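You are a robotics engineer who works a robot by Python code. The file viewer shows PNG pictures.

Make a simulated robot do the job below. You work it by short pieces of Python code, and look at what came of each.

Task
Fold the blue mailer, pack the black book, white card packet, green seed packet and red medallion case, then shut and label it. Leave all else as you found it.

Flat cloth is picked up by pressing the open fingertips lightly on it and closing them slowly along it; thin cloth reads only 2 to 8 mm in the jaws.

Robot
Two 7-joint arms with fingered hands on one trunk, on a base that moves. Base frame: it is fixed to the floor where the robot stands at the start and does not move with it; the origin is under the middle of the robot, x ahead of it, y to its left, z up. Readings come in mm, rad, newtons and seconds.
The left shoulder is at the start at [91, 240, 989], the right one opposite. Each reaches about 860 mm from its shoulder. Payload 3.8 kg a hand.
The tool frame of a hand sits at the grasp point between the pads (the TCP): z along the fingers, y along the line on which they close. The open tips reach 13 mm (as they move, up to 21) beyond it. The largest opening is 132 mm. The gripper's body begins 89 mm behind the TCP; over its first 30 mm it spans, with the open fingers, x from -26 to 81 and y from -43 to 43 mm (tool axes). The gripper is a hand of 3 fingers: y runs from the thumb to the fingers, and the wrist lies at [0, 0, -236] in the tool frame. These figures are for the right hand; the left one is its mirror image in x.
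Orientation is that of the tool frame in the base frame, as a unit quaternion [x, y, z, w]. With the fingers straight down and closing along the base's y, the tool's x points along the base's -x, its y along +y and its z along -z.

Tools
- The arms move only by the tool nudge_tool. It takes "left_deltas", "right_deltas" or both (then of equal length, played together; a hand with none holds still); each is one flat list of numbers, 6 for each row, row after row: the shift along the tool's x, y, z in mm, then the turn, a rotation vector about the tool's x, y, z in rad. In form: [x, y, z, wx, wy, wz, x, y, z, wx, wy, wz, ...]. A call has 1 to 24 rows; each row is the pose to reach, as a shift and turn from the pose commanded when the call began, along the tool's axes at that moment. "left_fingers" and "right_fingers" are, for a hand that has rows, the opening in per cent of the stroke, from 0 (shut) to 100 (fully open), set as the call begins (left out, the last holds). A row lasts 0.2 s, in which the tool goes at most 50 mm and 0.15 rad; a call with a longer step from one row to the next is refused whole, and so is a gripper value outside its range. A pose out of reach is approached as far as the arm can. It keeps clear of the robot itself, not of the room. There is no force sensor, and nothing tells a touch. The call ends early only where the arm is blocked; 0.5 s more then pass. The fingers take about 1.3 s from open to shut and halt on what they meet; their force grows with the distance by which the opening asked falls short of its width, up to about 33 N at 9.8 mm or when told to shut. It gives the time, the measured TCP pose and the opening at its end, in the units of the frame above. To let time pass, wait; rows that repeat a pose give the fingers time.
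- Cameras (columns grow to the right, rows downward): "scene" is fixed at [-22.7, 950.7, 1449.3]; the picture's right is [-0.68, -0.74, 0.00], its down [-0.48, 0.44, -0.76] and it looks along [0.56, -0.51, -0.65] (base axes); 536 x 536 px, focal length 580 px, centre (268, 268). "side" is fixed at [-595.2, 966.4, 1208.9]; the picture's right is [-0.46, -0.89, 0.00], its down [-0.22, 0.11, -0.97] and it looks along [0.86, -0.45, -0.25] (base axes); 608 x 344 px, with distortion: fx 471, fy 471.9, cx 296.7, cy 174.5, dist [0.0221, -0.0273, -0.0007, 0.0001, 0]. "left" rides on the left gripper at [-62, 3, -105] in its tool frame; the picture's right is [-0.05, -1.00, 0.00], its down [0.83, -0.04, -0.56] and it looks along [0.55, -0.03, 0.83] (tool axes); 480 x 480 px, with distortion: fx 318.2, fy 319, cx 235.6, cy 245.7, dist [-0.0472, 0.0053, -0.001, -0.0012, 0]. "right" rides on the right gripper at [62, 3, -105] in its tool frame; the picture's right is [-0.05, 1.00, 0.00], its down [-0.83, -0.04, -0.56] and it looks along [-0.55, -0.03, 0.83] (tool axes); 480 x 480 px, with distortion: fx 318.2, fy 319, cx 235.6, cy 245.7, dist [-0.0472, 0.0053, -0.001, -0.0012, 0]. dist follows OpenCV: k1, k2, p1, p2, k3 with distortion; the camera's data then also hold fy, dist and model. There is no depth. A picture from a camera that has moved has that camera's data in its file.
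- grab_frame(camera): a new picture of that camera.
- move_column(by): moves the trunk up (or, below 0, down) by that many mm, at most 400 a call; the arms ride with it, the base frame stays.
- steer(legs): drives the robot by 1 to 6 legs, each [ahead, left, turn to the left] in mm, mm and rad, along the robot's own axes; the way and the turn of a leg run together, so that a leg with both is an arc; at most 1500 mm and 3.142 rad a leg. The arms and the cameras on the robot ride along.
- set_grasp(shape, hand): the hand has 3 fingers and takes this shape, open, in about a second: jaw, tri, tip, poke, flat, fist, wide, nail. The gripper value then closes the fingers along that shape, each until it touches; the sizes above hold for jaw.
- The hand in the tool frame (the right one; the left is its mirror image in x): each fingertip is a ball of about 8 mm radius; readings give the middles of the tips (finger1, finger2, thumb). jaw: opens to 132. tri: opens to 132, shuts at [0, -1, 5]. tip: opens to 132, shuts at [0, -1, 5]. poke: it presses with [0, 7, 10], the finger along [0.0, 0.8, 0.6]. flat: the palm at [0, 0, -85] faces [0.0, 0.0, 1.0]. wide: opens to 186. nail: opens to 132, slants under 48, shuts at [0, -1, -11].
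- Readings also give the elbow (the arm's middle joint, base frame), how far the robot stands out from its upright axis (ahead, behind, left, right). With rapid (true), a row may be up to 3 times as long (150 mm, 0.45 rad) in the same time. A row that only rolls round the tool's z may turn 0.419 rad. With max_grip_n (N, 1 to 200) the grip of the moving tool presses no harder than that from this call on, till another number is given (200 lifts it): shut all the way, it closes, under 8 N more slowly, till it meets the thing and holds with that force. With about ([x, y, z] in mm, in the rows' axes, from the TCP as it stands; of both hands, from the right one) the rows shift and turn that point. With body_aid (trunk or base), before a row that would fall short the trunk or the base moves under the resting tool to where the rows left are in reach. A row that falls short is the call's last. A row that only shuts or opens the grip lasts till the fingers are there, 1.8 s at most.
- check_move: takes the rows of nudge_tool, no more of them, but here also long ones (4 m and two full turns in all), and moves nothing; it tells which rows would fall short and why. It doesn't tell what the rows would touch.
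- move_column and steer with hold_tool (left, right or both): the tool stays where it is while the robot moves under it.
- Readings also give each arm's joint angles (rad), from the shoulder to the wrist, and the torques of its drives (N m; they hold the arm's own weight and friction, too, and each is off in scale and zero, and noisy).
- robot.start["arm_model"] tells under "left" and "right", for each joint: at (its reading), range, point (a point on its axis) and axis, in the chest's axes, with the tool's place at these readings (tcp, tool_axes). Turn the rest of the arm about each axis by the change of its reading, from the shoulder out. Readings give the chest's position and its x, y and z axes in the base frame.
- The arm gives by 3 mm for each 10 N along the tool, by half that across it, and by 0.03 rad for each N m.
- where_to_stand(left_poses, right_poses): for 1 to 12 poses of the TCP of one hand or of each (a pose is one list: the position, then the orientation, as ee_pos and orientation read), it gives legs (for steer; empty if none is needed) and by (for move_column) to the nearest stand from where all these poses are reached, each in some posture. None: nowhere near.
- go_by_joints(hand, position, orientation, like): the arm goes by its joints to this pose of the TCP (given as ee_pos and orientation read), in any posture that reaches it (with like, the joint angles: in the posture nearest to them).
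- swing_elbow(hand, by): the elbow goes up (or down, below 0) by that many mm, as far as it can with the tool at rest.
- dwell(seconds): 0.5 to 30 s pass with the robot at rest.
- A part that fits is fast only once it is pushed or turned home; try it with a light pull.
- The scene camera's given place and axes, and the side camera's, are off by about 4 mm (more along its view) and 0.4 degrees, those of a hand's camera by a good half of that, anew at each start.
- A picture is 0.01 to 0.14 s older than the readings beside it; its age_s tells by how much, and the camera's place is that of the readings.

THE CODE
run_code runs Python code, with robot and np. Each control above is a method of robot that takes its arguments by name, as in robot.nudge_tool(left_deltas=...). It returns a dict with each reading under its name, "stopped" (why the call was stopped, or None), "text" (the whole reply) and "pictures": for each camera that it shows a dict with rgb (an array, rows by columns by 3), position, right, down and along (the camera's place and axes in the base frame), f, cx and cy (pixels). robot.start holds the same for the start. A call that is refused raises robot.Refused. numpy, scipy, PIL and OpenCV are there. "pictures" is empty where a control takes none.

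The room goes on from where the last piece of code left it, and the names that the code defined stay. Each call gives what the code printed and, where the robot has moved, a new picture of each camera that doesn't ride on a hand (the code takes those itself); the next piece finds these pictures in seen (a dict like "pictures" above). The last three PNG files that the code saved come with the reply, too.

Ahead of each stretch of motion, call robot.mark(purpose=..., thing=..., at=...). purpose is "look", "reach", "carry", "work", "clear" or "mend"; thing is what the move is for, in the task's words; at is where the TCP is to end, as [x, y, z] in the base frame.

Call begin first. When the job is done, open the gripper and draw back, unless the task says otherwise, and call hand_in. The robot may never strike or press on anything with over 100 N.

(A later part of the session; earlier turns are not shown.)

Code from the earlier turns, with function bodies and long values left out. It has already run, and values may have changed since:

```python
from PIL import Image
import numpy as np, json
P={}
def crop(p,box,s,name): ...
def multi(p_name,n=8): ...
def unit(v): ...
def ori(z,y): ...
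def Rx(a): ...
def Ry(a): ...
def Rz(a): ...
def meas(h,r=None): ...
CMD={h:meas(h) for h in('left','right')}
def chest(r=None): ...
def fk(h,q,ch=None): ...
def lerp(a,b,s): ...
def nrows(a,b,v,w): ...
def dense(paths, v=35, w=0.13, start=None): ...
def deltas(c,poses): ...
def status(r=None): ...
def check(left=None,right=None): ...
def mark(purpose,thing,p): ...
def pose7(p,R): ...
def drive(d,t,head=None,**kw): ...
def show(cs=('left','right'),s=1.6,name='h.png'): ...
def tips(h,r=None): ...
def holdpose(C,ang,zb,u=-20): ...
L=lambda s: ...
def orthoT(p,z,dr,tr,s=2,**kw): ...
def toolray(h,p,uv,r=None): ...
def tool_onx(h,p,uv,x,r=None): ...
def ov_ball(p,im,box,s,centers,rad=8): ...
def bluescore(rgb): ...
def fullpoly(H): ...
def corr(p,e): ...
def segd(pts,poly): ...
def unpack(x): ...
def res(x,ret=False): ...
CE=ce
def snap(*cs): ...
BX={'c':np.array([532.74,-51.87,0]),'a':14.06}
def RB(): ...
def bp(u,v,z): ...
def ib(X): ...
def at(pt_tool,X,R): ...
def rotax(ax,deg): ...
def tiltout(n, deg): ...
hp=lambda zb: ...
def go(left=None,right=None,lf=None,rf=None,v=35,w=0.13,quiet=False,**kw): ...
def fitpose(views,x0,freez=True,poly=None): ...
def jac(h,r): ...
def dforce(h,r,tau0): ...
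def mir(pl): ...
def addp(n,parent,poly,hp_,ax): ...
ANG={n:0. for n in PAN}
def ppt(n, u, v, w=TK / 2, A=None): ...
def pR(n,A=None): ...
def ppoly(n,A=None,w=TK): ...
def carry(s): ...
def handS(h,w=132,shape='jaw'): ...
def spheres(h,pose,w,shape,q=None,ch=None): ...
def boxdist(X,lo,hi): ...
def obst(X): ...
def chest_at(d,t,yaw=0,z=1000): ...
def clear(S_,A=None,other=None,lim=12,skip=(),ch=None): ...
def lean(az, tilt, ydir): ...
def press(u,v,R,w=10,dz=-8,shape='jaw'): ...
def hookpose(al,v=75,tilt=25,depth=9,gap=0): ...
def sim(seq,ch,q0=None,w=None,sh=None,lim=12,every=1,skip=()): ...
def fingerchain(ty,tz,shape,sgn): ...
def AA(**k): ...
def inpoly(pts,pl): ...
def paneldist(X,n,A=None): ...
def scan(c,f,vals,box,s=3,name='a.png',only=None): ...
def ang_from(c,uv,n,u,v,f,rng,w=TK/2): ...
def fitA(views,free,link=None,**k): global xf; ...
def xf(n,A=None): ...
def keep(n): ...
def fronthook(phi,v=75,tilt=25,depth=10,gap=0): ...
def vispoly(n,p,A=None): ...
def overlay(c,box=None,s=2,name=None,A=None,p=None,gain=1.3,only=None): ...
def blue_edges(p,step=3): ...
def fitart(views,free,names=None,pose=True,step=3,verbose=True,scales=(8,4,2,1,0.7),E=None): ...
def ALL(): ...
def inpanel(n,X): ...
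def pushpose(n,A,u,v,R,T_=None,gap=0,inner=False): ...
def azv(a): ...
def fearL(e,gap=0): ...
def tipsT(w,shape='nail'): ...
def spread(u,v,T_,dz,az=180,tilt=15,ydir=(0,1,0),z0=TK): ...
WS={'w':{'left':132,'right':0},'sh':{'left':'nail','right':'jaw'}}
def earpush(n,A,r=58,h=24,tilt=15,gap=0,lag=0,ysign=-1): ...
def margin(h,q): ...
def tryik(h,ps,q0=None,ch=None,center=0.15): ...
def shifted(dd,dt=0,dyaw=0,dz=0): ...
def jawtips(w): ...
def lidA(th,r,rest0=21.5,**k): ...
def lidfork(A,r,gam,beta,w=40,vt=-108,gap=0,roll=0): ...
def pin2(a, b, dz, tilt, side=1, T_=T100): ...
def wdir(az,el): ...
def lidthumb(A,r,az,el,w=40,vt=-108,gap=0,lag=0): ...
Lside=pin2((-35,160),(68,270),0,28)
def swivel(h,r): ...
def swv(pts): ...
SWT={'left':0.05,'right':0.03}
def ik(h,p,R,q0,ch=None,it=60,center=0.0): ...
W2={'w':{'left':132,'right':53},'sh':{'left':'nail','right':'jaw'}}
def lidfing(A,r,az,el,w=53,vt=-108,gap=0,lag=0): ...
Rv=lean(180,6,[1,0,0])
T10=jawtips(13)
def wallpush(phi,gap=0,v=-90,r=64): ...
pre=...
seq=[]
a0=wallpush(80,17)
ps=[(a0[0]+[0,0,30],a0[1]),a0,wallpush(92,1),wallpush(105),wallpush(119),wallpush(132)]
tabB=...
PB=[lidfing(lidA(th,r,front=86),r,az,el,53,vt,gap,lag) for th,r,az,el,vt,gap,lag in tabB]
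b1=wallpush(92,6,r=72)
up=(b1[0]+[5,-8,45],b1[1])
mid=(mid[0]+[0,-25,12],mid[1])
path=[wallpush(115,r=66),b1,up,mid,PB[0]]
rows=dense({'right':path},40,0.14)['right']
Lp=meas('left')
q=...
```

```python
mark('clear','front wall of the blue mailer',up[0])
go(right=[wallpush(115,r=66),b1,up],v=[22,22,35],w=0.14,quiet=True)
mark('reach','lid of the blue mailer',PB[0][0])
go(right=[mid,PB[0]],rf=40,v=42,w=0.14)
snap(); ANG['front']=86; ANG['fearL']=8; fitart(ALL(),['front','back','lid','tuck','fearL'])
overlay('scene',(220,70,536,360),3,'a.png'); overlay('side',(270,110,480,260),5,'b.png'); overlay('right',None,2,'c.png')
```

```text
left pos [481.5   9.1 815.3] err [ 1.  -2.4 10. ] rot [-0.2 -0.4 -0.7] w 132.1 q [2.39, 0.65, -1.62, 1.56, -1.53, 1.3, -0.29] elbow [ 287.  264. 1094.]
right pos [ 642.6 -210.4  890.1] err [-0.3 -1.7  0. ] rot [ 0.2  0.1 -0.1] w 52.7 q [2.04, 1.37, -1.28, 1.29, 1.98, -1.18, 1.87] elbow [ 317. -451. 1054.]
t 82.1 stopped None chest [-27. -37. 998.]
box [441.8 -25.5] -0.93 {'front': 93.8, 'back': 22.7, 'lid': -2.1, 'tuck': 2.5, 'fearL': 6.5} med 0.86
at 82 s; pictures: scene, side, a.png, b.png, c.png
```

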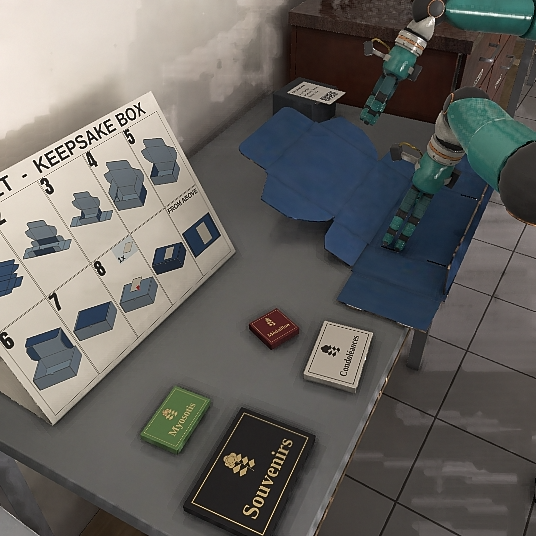

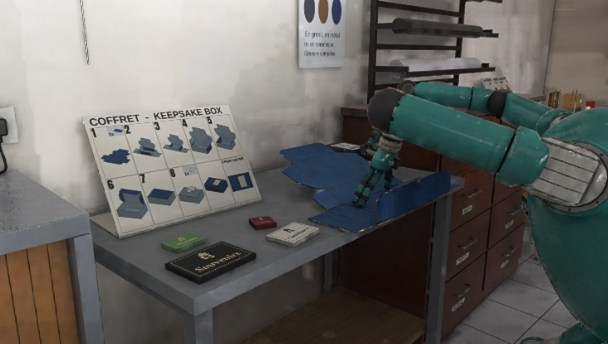

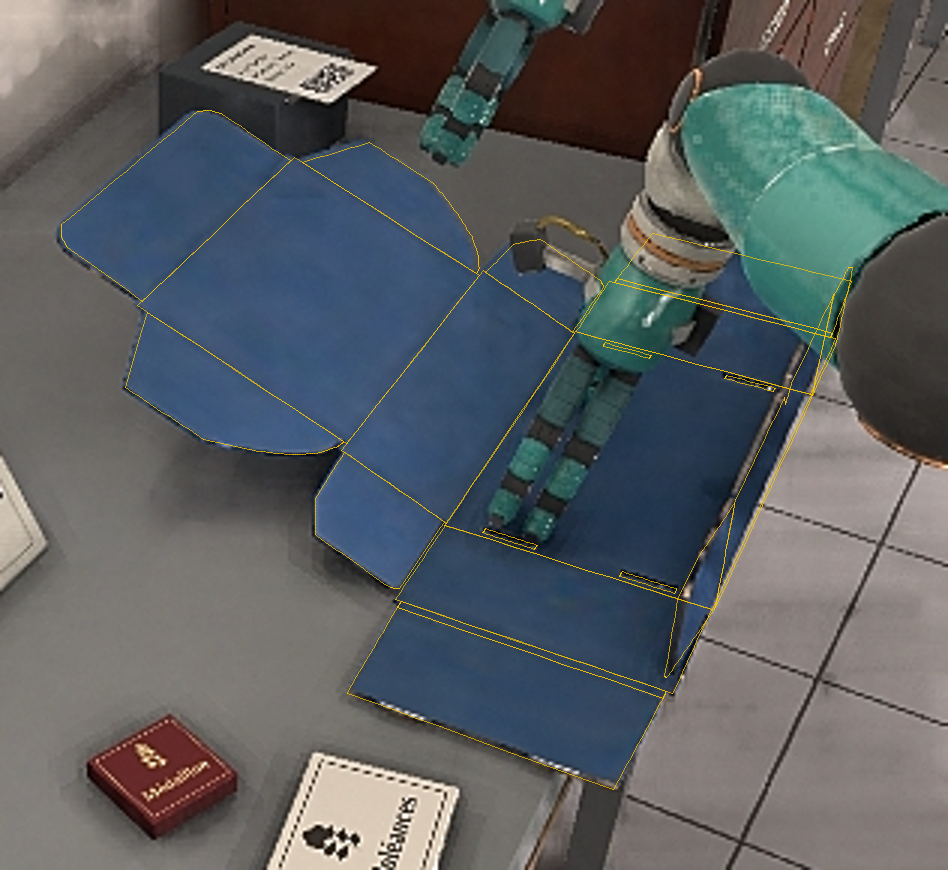

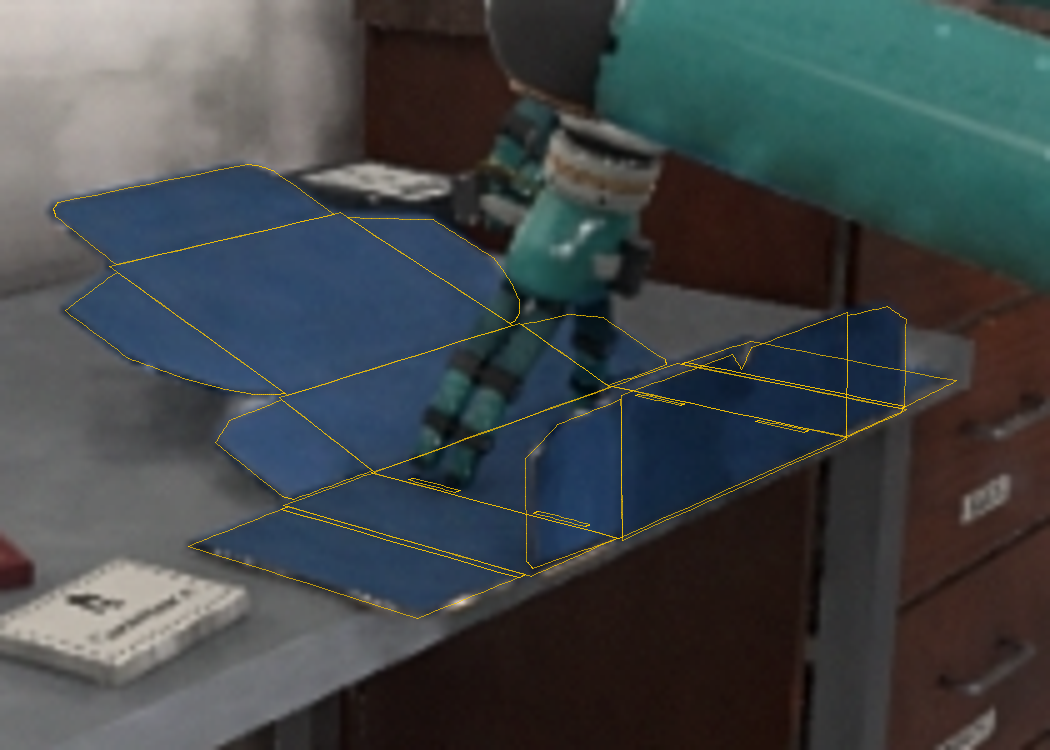

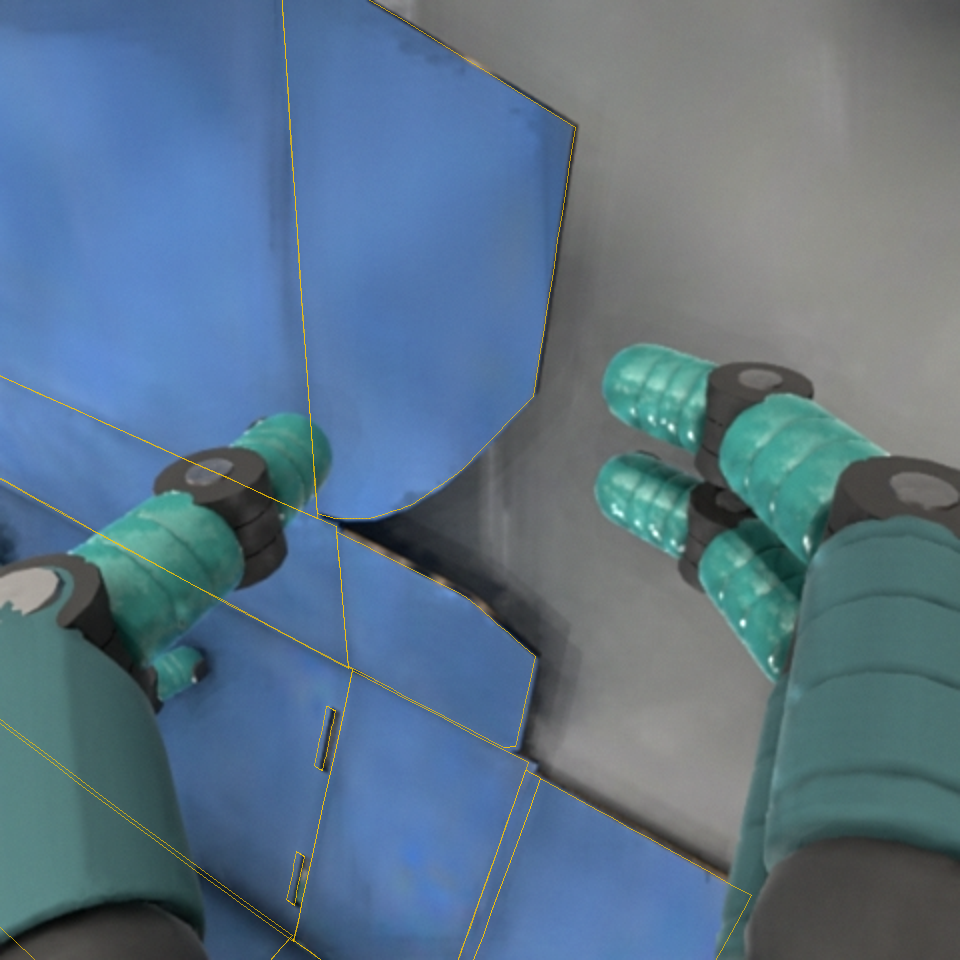

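```python
P['scene']=corr(multi('scene',6),CE['scene']); P['side']=corr(multi('side',6),CE['side'])
for vs in (['scene','side'],['scene','side','left'],['scene','side','right'],['scene','side','left','right']):
    fitart([P[c] for c in vs],['front','back','lid','tuck','fearL'],scales=(3,1.5,1,.7))
crop(P['scene'],(410,150,510,320),6,'a.png'); overlay('scene',(410,150,510,320),6,'b.png')
im=Image.new('RGB',(1200,1020)); im.paste(Image.open('a.png'),(0,0)); im.paste(Image.open('b.png'),(600,0)); im.save('a.png')
crop(P['side'],(360,160,470,235),10,'b.png'); overlay('left',None,2,'c.png')
```

```text
box [444.7 -28.7] -0.22 {'front': 92.2, 'back': 21.7, 'lid': 0.3, 'tuck': -0.7, 'fearL': 7.2} med 0.47
box [444.7 -28.6] -0.23 {'front': 92.2, 'back': 21.7, 'lid': 0.2, 'tuck': -0.6, 'fearL': 7.2} med 0.49
box [441.8 -25.5] -0.93 {'front': 93.9, 'back': 22.7, 'lid': -2.1, 'tuck': 2.7, 'fearL': 6.4} med 0.78
box [441.8 -25.7] -0.91 {'front': 93.9, 'back': 22.7, 'lid': -2.0, 'tuck': 2.2, 'fearL': 6.5} med 0.84
at 82 s; pictures: a.png, b.png, c.png
```

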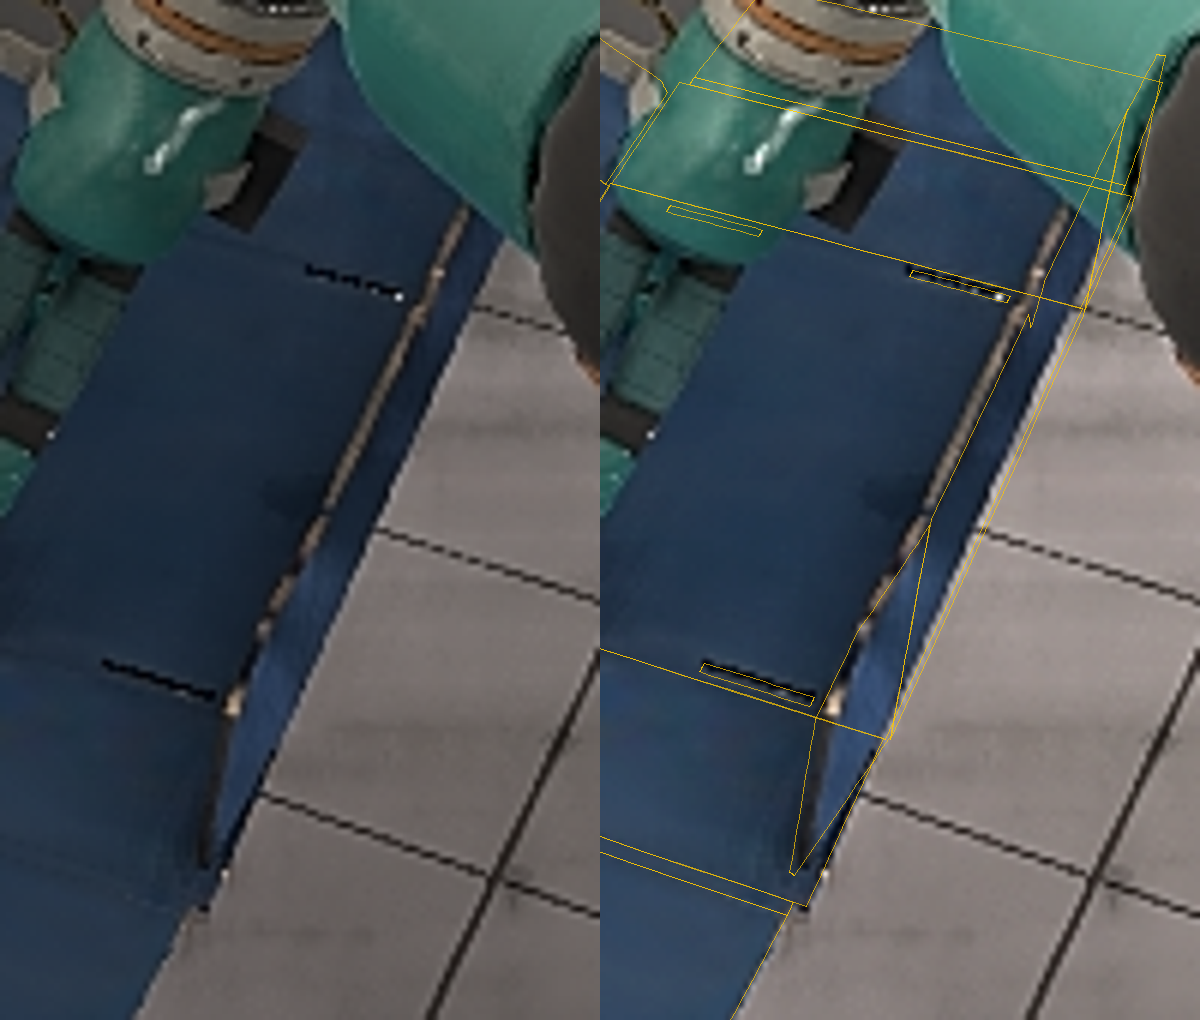

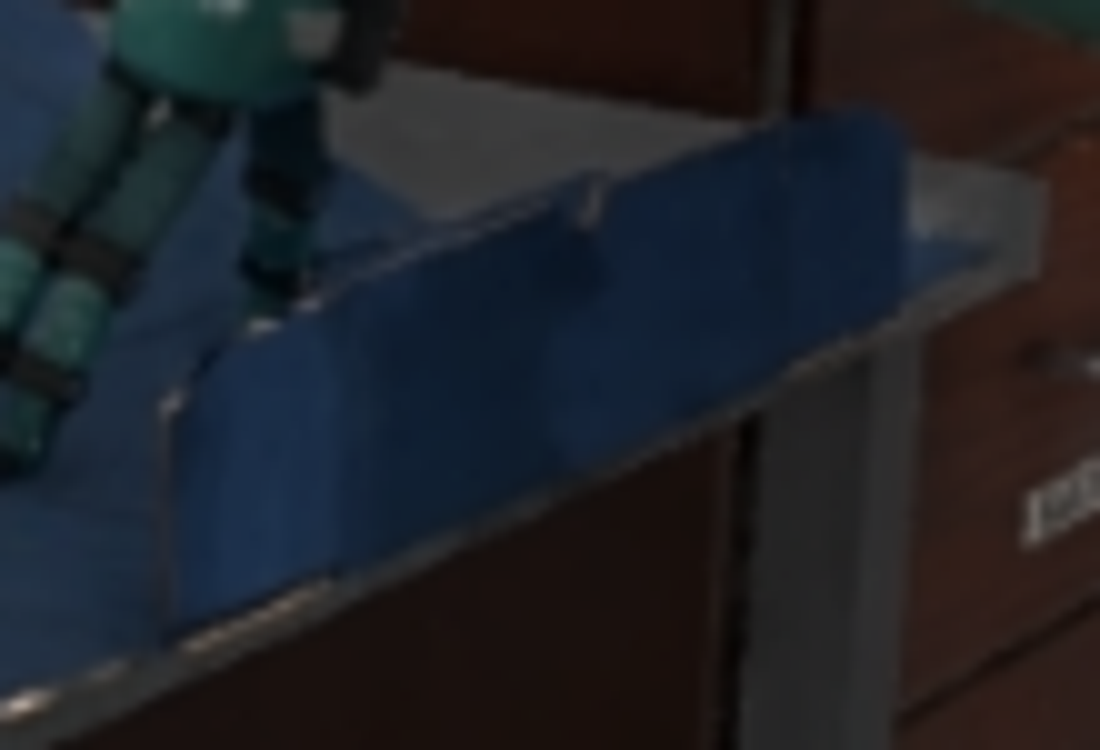

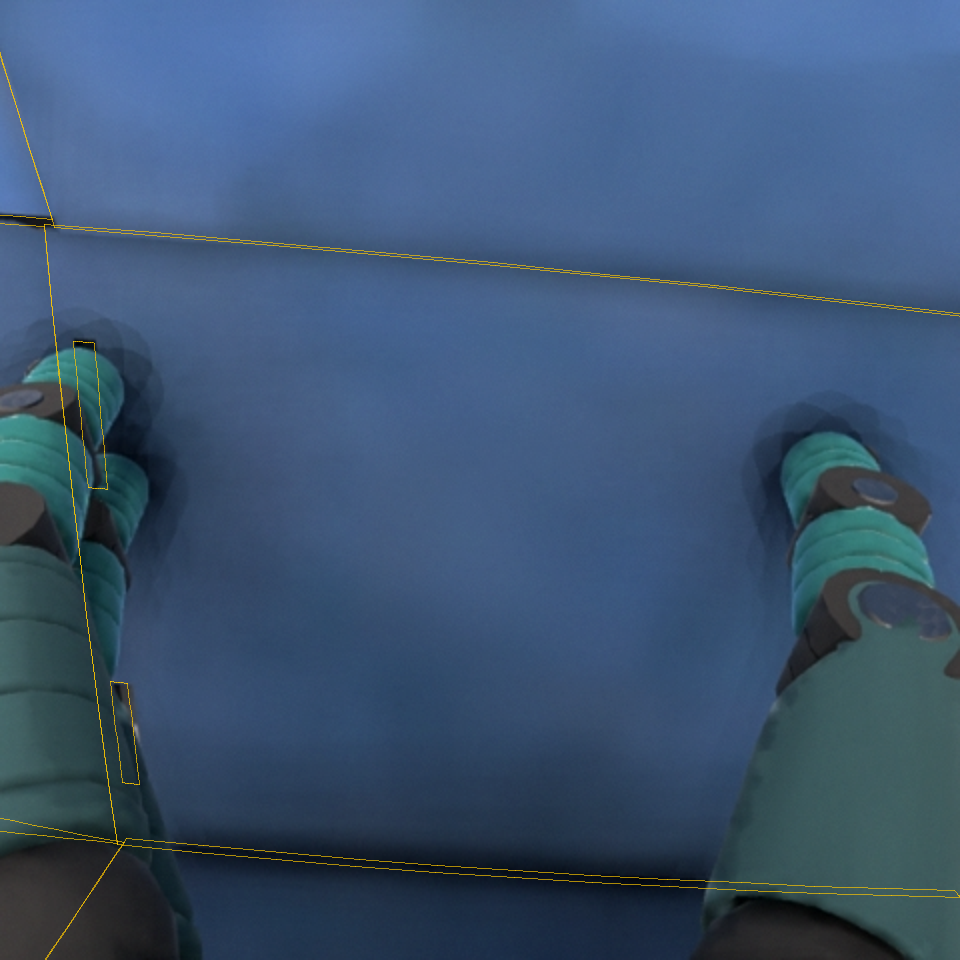

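```python
fitart([P[c] for c in ('scene','side','left')],['front','back','lid','tuck','fearL'],scales=(3,1.5,1,.7)); keep('preB')
BX['c']=np.array([443.8,-27.8,0]); BX['a']=-0.4
tabB=[(21.5,160,240,58,-204,-28,0),(21.5,160,243,54,-199,11,0),(21.5,158,246,47,-163,14,0)]
PB=[lidfing(lidA(th,r),r,az,el,53,vt,gap,lag) for th,r,az,el,vt,gap,lag in tabB]
mark('reach','lid of the blue mailer',PB[2][0])
go(right=PB[1:],v=[28,22])
L0=meas('left'); Ls=pin2((-35,160),(68,270),-11,28); Lh=(Ls[0]+[0,0,30],Ls[1])
m=lerp(L0,Lh,0.3); m=(m[0]+[0,-12,25],m[1])
pathL=[(L0[0]+[0,0,16],L0[1]),m,Lh,Ls]
rows=dense({'left':pathL},40,0.14)['left']
q=sim([(r_,CMD['right'],AA()) for r_ in rows],chest(),lim=14,**W2)
snap(); overlay('right',None,2,'c.png')
```

```text
box [444.7 -28.6] -0.24 {'front': 92.3, 'back': 21.7, 'lid': 0.2, 'tuck': -0.6, 'fearL': 7.2} med 0.49
left pos [481.5   9.1 815.3] err [ 1.  -2.4 10. ] rot [-0.2 -0.4 -0.7] w 132.1 q [2.39, 0.65, -1.62, 1.56, -1.53, 1.3, -0.29] elbow [ 286.  264. 1098.]
right pos [ 659.7 -169.2  856. ] err [ 2.  -0.7 -0.2] rot [-0.1 -0.1 -0.1] w 52.8 q [1.88, 1.31, -1.2, 1.25, 2.1, -0.99, 1.85] elbow [ 324. -444. 1019.]
t 83.4 stopped None chest [-27. -37. 998.]
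0 l ok j1 0.57 q4 1.55 elb [ 284.  266. 1099.] []
0 r ok j5 0.79 q4 1.26 elb [ 323. -447. 1014.] ['t2-lid 10', 'f1-flapR -1']
1 l ok j1 0.57 q4 1.65 elb [ 274.  296. 1105.] []
1 r ok j5 0.79 q4 1.26 elb [ 323. -447. 1014.] ['t2-lid 10', 'f1-flapR -1']
2 l ok j1 0.56 q4 1.74 elb [ 261.  325. 1111.] []
2 r ok j5 0.79 q4 1.26 elb [ 323. -447. 1014.] ['t2-lid 10', 'f1-flapR -1']
3 l ok j1 0.57 q4 1.82 elb [ 244.  357. 1112.] []
3 r ok j5 0.79 q4 1.26 elb [ 323. -447. 1014.] ['t2-lid 10', 'f1-flapR -1']
4 l ok j1 0.58 q4 1.88 elb [ 225.  385. 1111.] []
4 r ok j5 0.79 q4 1.26 elb [ 323. -447. 1014.] ['t2-lid 10', 'f1-flapR -1']
5 l ok j1 0.59 q4 1.91 elb [ 204.  411. 1110.] []
5 r ok j5 0.79 q4 1.26 elb [ 323. -447. 1014.] ['t2-lid 10', 'f1-flapR -1']
6 l ok j4 0.58 q4 1.93 elb [ 182.  433. 1107.] []
6 r ok j5 0.79 q4 1.26 elb [ 323. -447. 1014.] ['t2-lid 10', 'f1-flapR -1']
7 l ok j4 0.59 q4 1.93 elb [ 161.  451. 1104.] []
7 r ok j5 0.79 q4 1.26 elb [ 323. -447. 1014.] ['t2-lid 10', 'f1-flapR -1']
8 l ok j4 0.58 q4 1.93 elb [ 166.  453. 1088.] ['t2-sideL -8', 'f2-innerL -8', 'f2-table -8']
8 r ok j5 0.79 q4 1.26 elb [ 323. -447. 1014.] ['t2-lid 10', 'f1-flapR -1']
at 83 s; pictures: scene, side, c.png
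```

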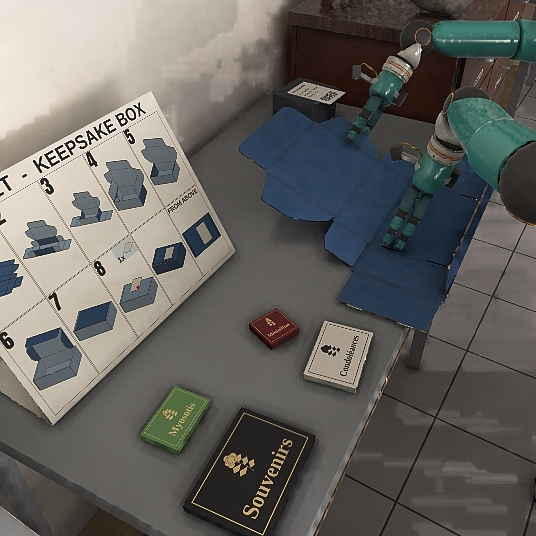

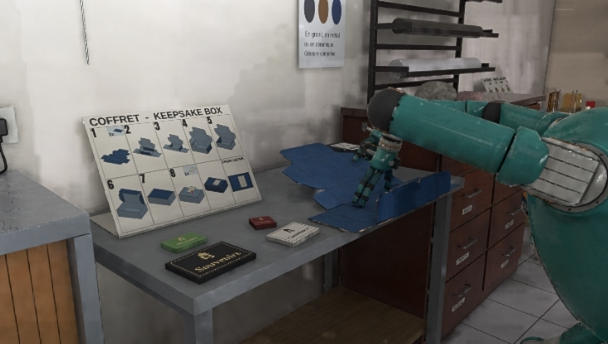

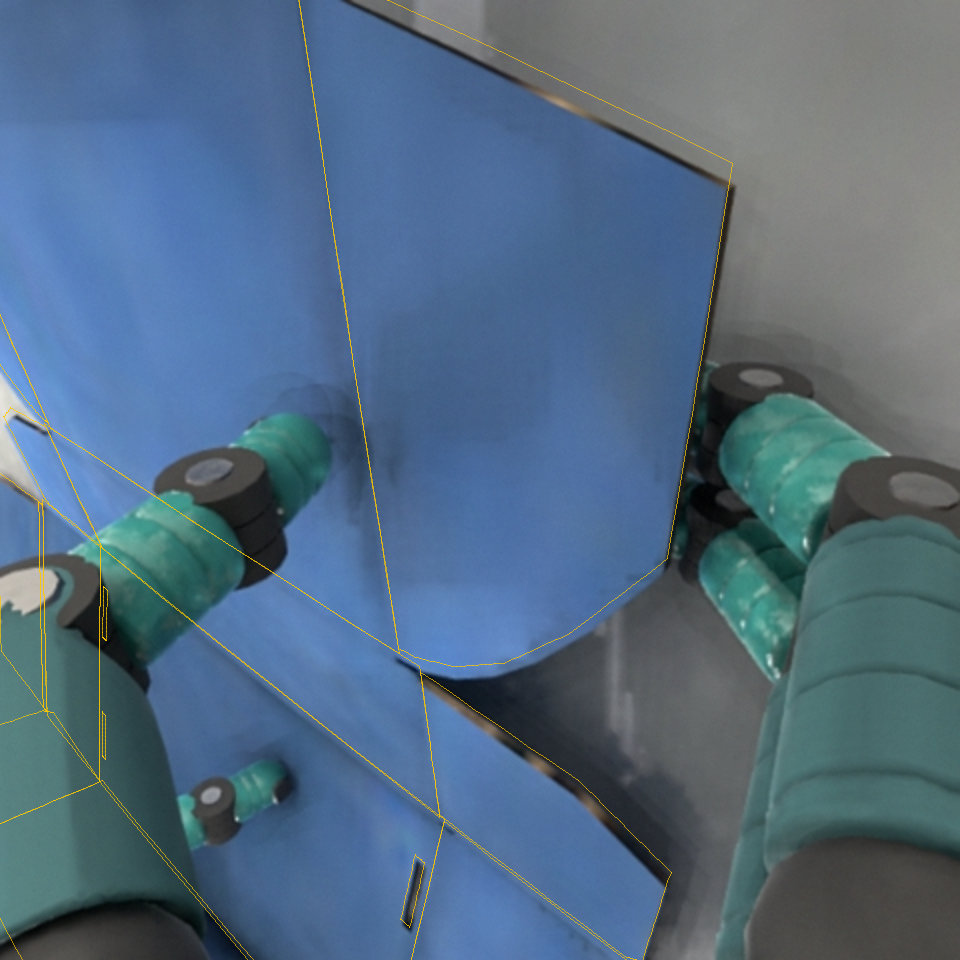

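```python
mark('reach','left side panel of the blue mailer',Ls[0])
go(left=pathL,v=[20,38,42,15],w=0.14)
snap('scene','side','left'); fitart([P[c] for c in ('scene','side','left')],['front','back','lid','tuck','fearL'],scales=(4,2,1,.7))
overlay('scene',(220,70,536,360),3,'a.png'); overlay('left',None,2,'b.png'); print(ib(tips('left')).round(1))
```

```text
left pos [465.8 184.6 816.2] err [ 1.5 -0.4 10. ] rot [-1.2  0.1 -0.3] w 131.8 q [2.17, 1.36, -1.55, 1.92, -1.48, 0.91, -1.46] elbow [ 165.  458. 1067.]
right pos [ 660.3 -168.7  855.5] err [ 2.6 -0.2 -0.7] rot [-0.1 -0.1 -0.1] w 52.8 q [1.92, 1.32, -1.26, 1.25, 2.14, -0.98, 1.83] elbow [ 325. -444. 1025.]
t 86.1 stopped None chest [-26. -36. 994.]
box [443.9 -27.7] -0.18 {'front': 92.6, 'back': 22.6, 'lid': -1.3, 'tuck': 1.5, 'fearL': 16.9} med 0.69
[[ 81.2 257.4  19.4]
 [ 66.2 271.2   8.2]
 [-29.2 156.7  10.4]]
at 86 s; pictures: scene, side, a.png, b.png
```

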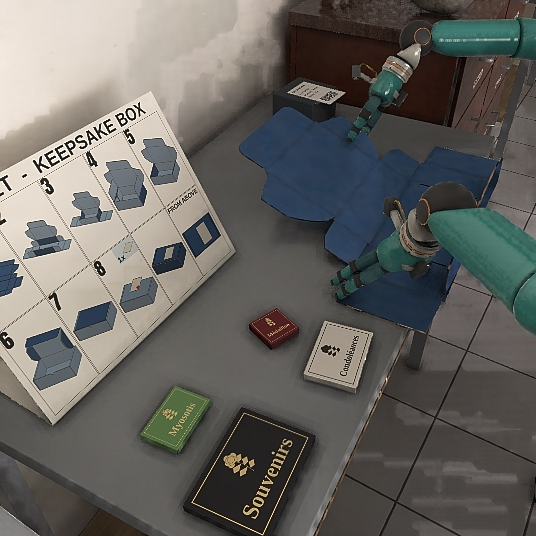

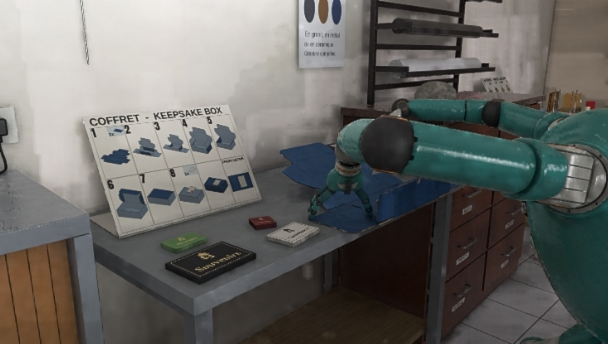

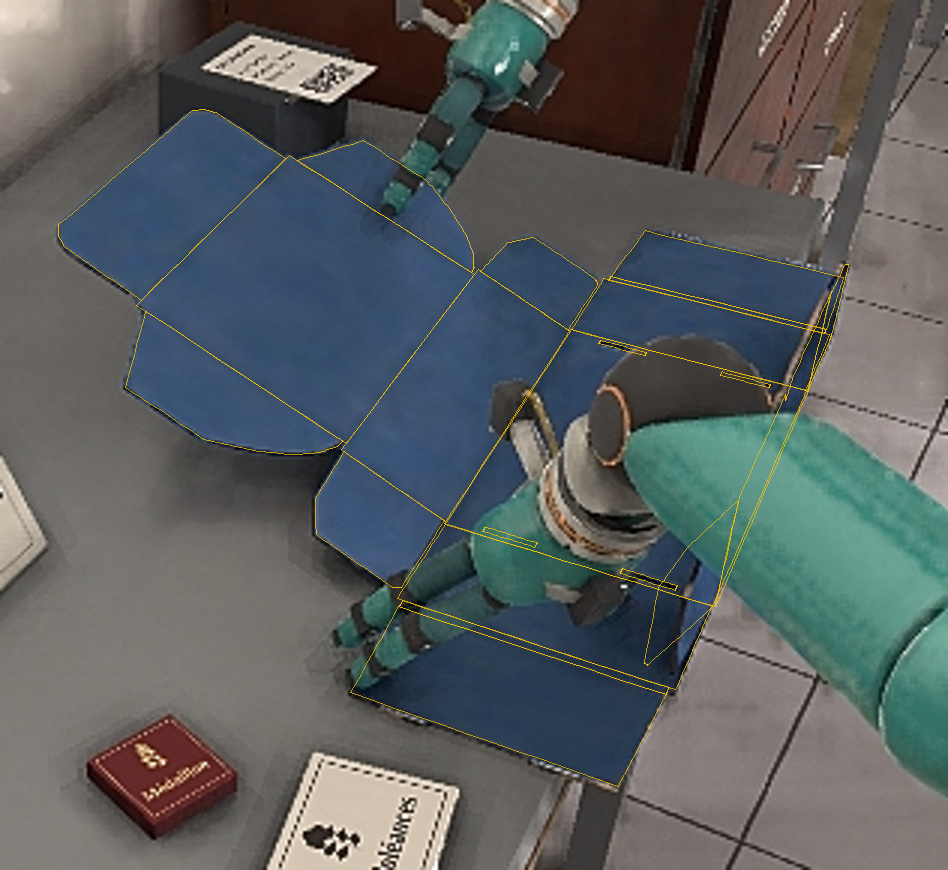

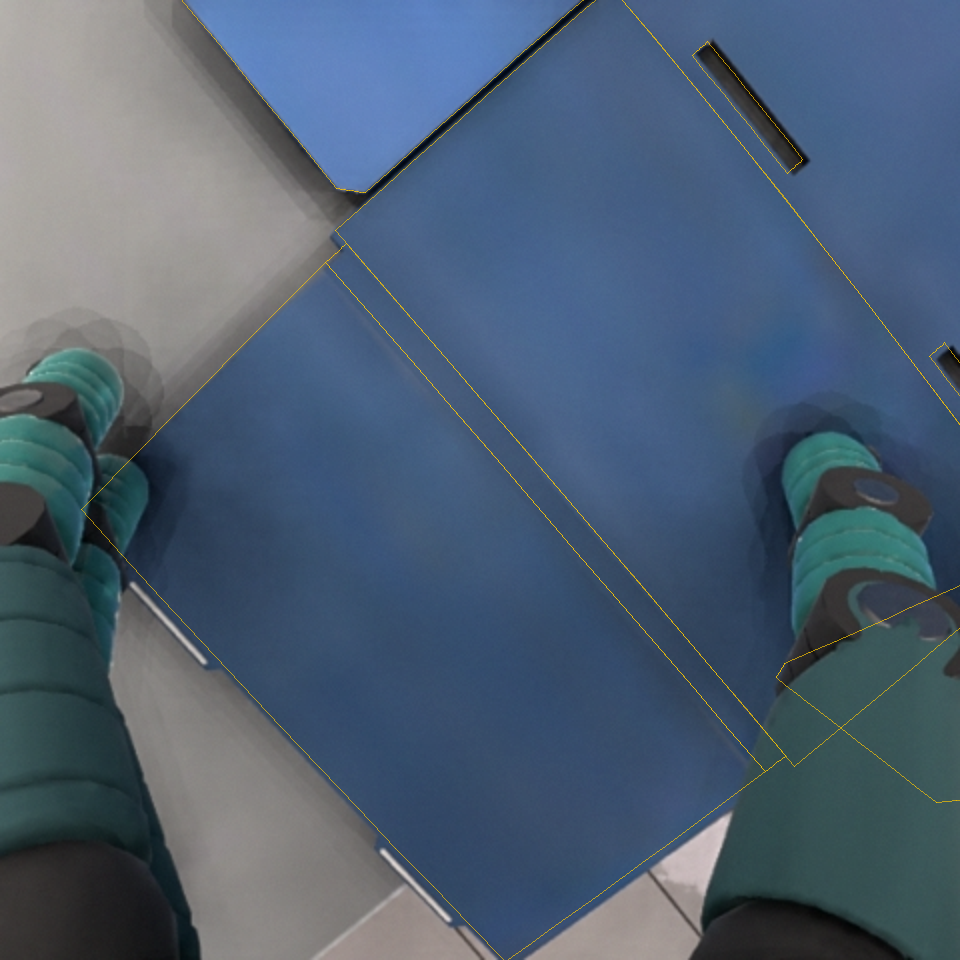

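```python
ANG.update(fearL=7,back=21.7,lid=0,tuck=0); BX['c']=np.array([443.8,-27.8,0]); BX['a']=-0.3
tab2=[(35,150,250,43,-146,9,0,53),(52,140,256,38,-133,3,0,53),(70,130,262,35,-126,0,0,53),(90,122,270,32,-123,0,0,53)]
P2=[lidfing(lidA(th,r),r,az,el,w_,vt,gap,lag) for th,r,az,el,vt,gap,lag,w_ in tab2]
mark('work','back wall and lid of the blue mailer',P2[-1][0])
go(right=P2,v=20,w=0.13)
snap(); ANG.update(lidA(90,122)); ANG['flapR']=5
fitart([P[c] for c in ('scene','side','left')],['back','lid','tuck'],scales=(8,4,2,1,.7))
overlay('scene',(260,20,536,360),3,'a.png'); overlay('side',(270,60,480,260),5,'b.png'); show(name='c.png')
```

```text
left pos [466.  183.1 815.1] err [ 1.8 -1.9  8.9] rot [-1.1  0.2 -0.7] w 131.0 q [2.16, 1.36, -1.56, 1.92, -1.48, 0.9, -1.47] elbow [ 164.  462. 1071.]
right pos [ 485.4 -153.5  930.1] err [ 2.2 -0.2  0.6] rot [ 0.2  0.1 -0.2] w 52.2 q [1.5, 1.63, -0.78, 1.76, 2.53, -1.02, 0.27] elbow [ 243. -527. 1027.]
t 89.3 stopped None chest [-27. -37. 999.]
box [442.7 -27.6] -0.27 {'back': 91.1, 'lid': 6.8, 'tuck': -1.3} med 1.14
at 89 s; pictures: scene, side, a.png, b.png, c.png
```

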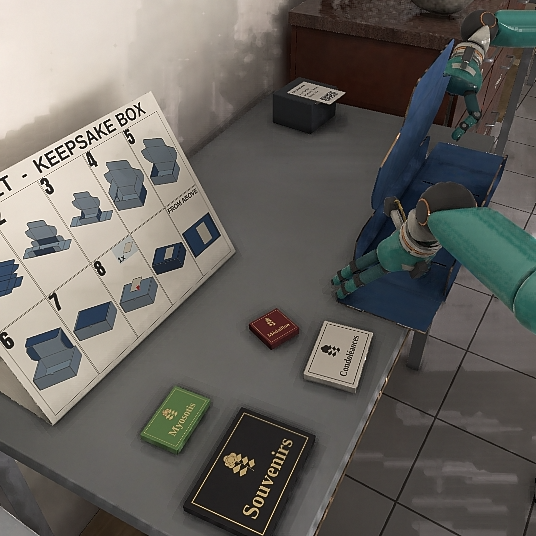

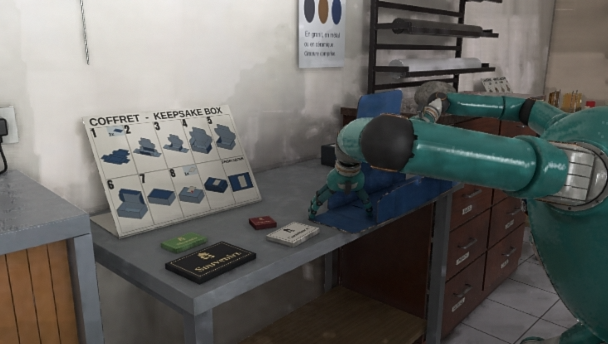

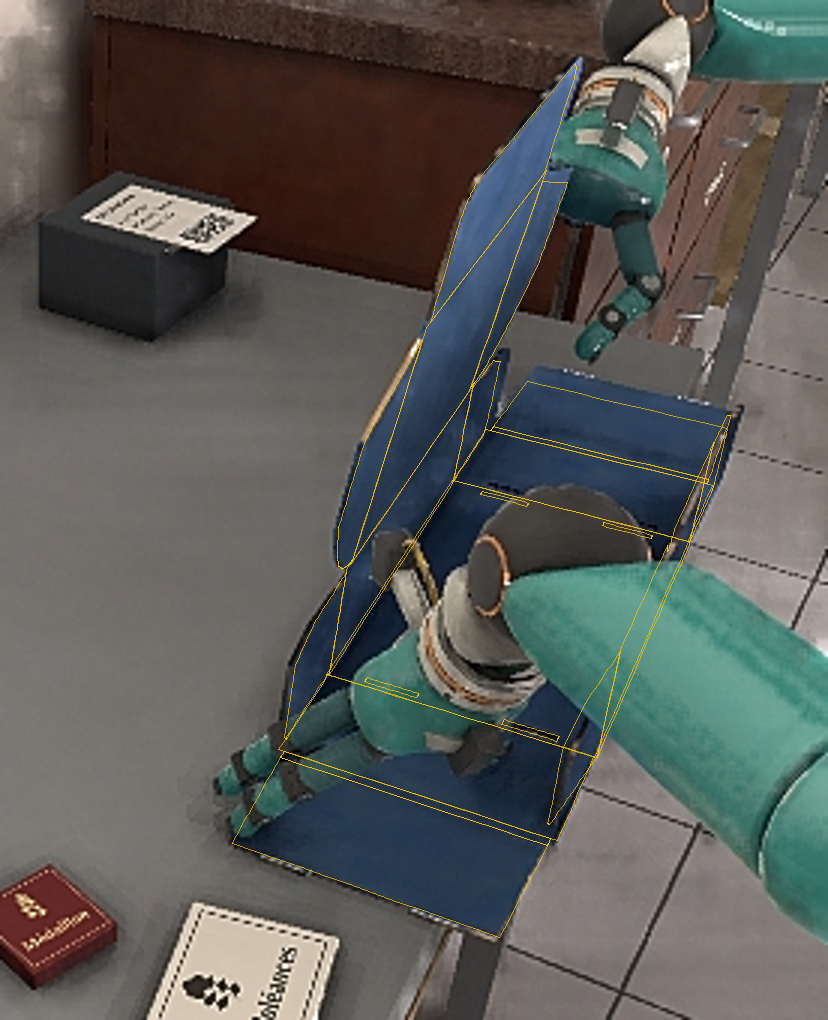

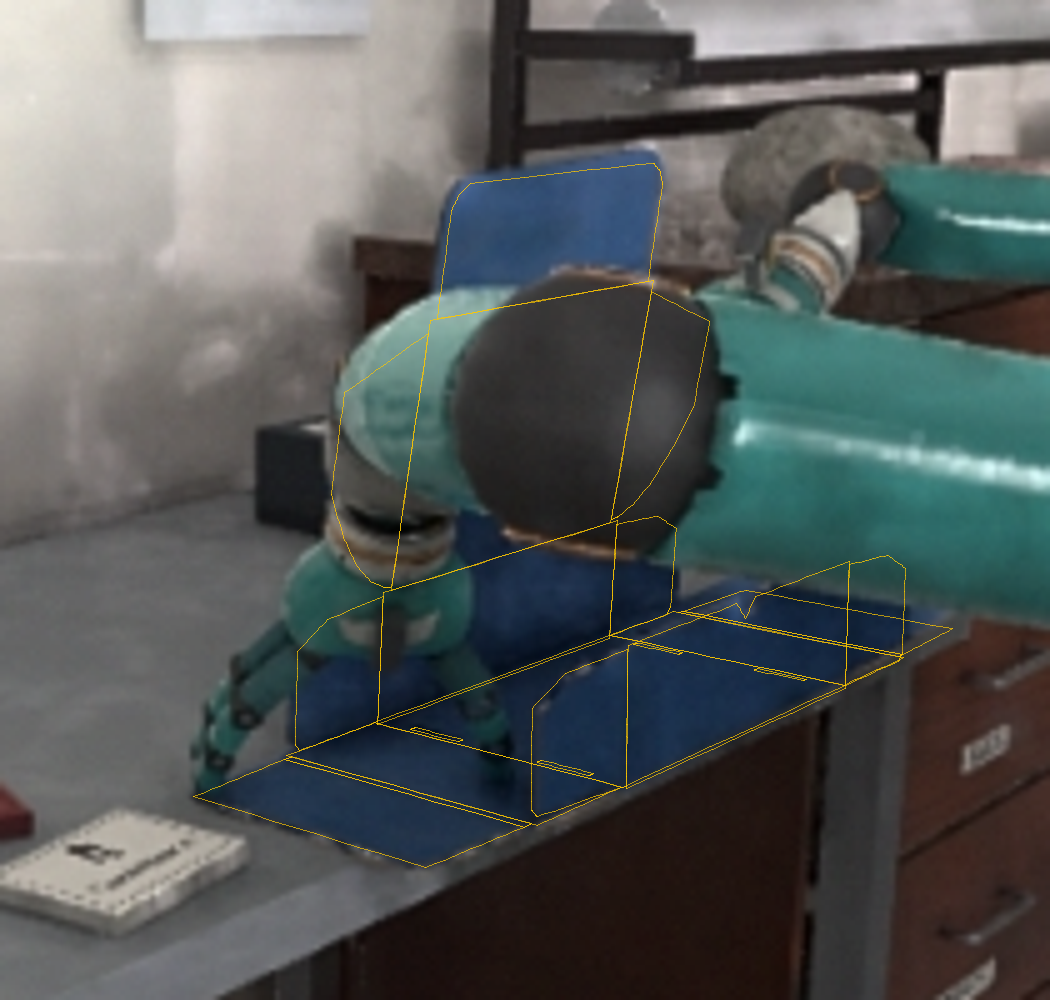

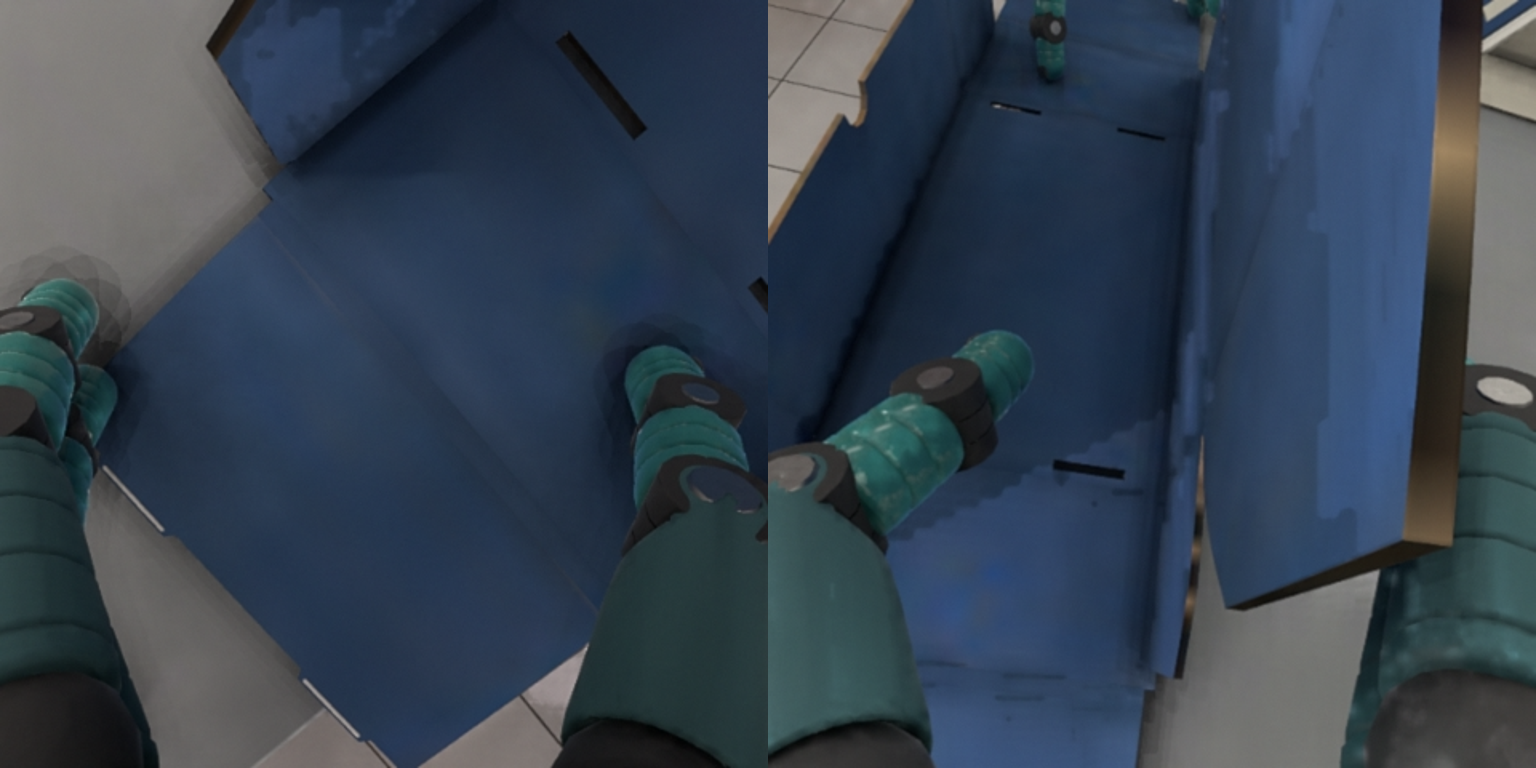

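```python
BX['c']=np.array([443.5,-27.8,0]); BX['a']=-0.3
tab3=[(102,120,271,32,-122,0,3),(114,118,272,33,-122,0,8),(126,116,274,34,-122,0,14)]
A3=[AA(back=t[0],lid=8,flapR=3) for t in tab3]
P3=[lidfing(A,r,az,el,26,vt,gap,lag) for A,(th,r,az,el,vt,gap,lag) in zip(A3,tab3)]
Lp=meas('left')
q=sim([(Lp,p_,A) for p_,A in zip(P3,A3)],chest(),lim=22,w={'left':132,'right':26},sh=W2['sh'])
```

```text
0 l ok j4 0.60 q4 1.92 elb [ 165.  452. 1092.] ['t0-fearL 20', 'cam-flapL 9', 't2-sideL -2', 'f2-innerL -4', 'f2-table -1']
0 r ok j5 0.34 q4 1.77 elb [ 240. -528. 1026.] ['f2-lid 2', 'f2-flapR 1']
1 l ok j4 0.60 q4 1.92 elb [ 165.  452. 1092.] ['t0-fearL 20', 'cam-flapL 12', 't2-sideL -2', 'f2-innerL -4', 'f2-table -1']
1 r ok j5 0.37 q4 1.86 elb [ 227. -537. 1021.] ['f2-lid 3', 'f2-flapR 1']
2 l ok j4 0.60 q4 1.92 elb [ 165.  452. 1092.] ['t0-fearL 20', 't2-sideL -2', 'f2-innerL -4', 'f2-table -1']
2 r ok j5 0.39 q4 1.91 elb [ 218. -542. 1014.] ['f2-lid 4', 'f2-flapR 1']
at 89 s; pictures: none, as the robot has not moved
```

```python
mark('work','back wall and lid of the blue mailer',P3[-1][0])
go(right=P3,rf=20,v=18,w=0.13)
snap(); ANG.update(A3[-1])
fitart([P[c] for c in ('scene','side','left')],['back','lid','tuck'],scales=(8,4,2,1,.7))
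overlay('scene',(260,20,536,360),3,'a.png'); overlay('side',(270,60,480,260),5,'b.png'); 
im=Image.new('RGB',(1440,720)); im.paste(overlay('left',None,1.5),(0,0)); im.paste(overlay('right',None,1.5),(720,0)); im.save('c.png')
```

```text
left pos [465.7 182.7 815.4] err [ 1.4 -2.3  9.2] rot [-0.9  0.1 -0.6] w 131.3 q [2.16, 1.36, -1.56, 1.92, -1.48, 0.9, -1.47] elbow [ 164.  462. 1071.]
right pos [ 434.3 -153.3  903.6] err [0.9 0.7 0.7] rot [ 0.1 -0.  -0.4] w 26.6 q [1.37, 1.72, -0.73, 1.93, 2.56, -0.96, 0.04] elbow [ 219. -542. 1033.]
t 90.8 stopped None chest [-28. -37. 999.]
box [440.2 -26.7] -0.6 {'back': 121.4, 'lid': 11.5, 'tuck': -21.5} med 1.36
at 91 s; pictures: scene, side, a.png, b.png, c.png
```

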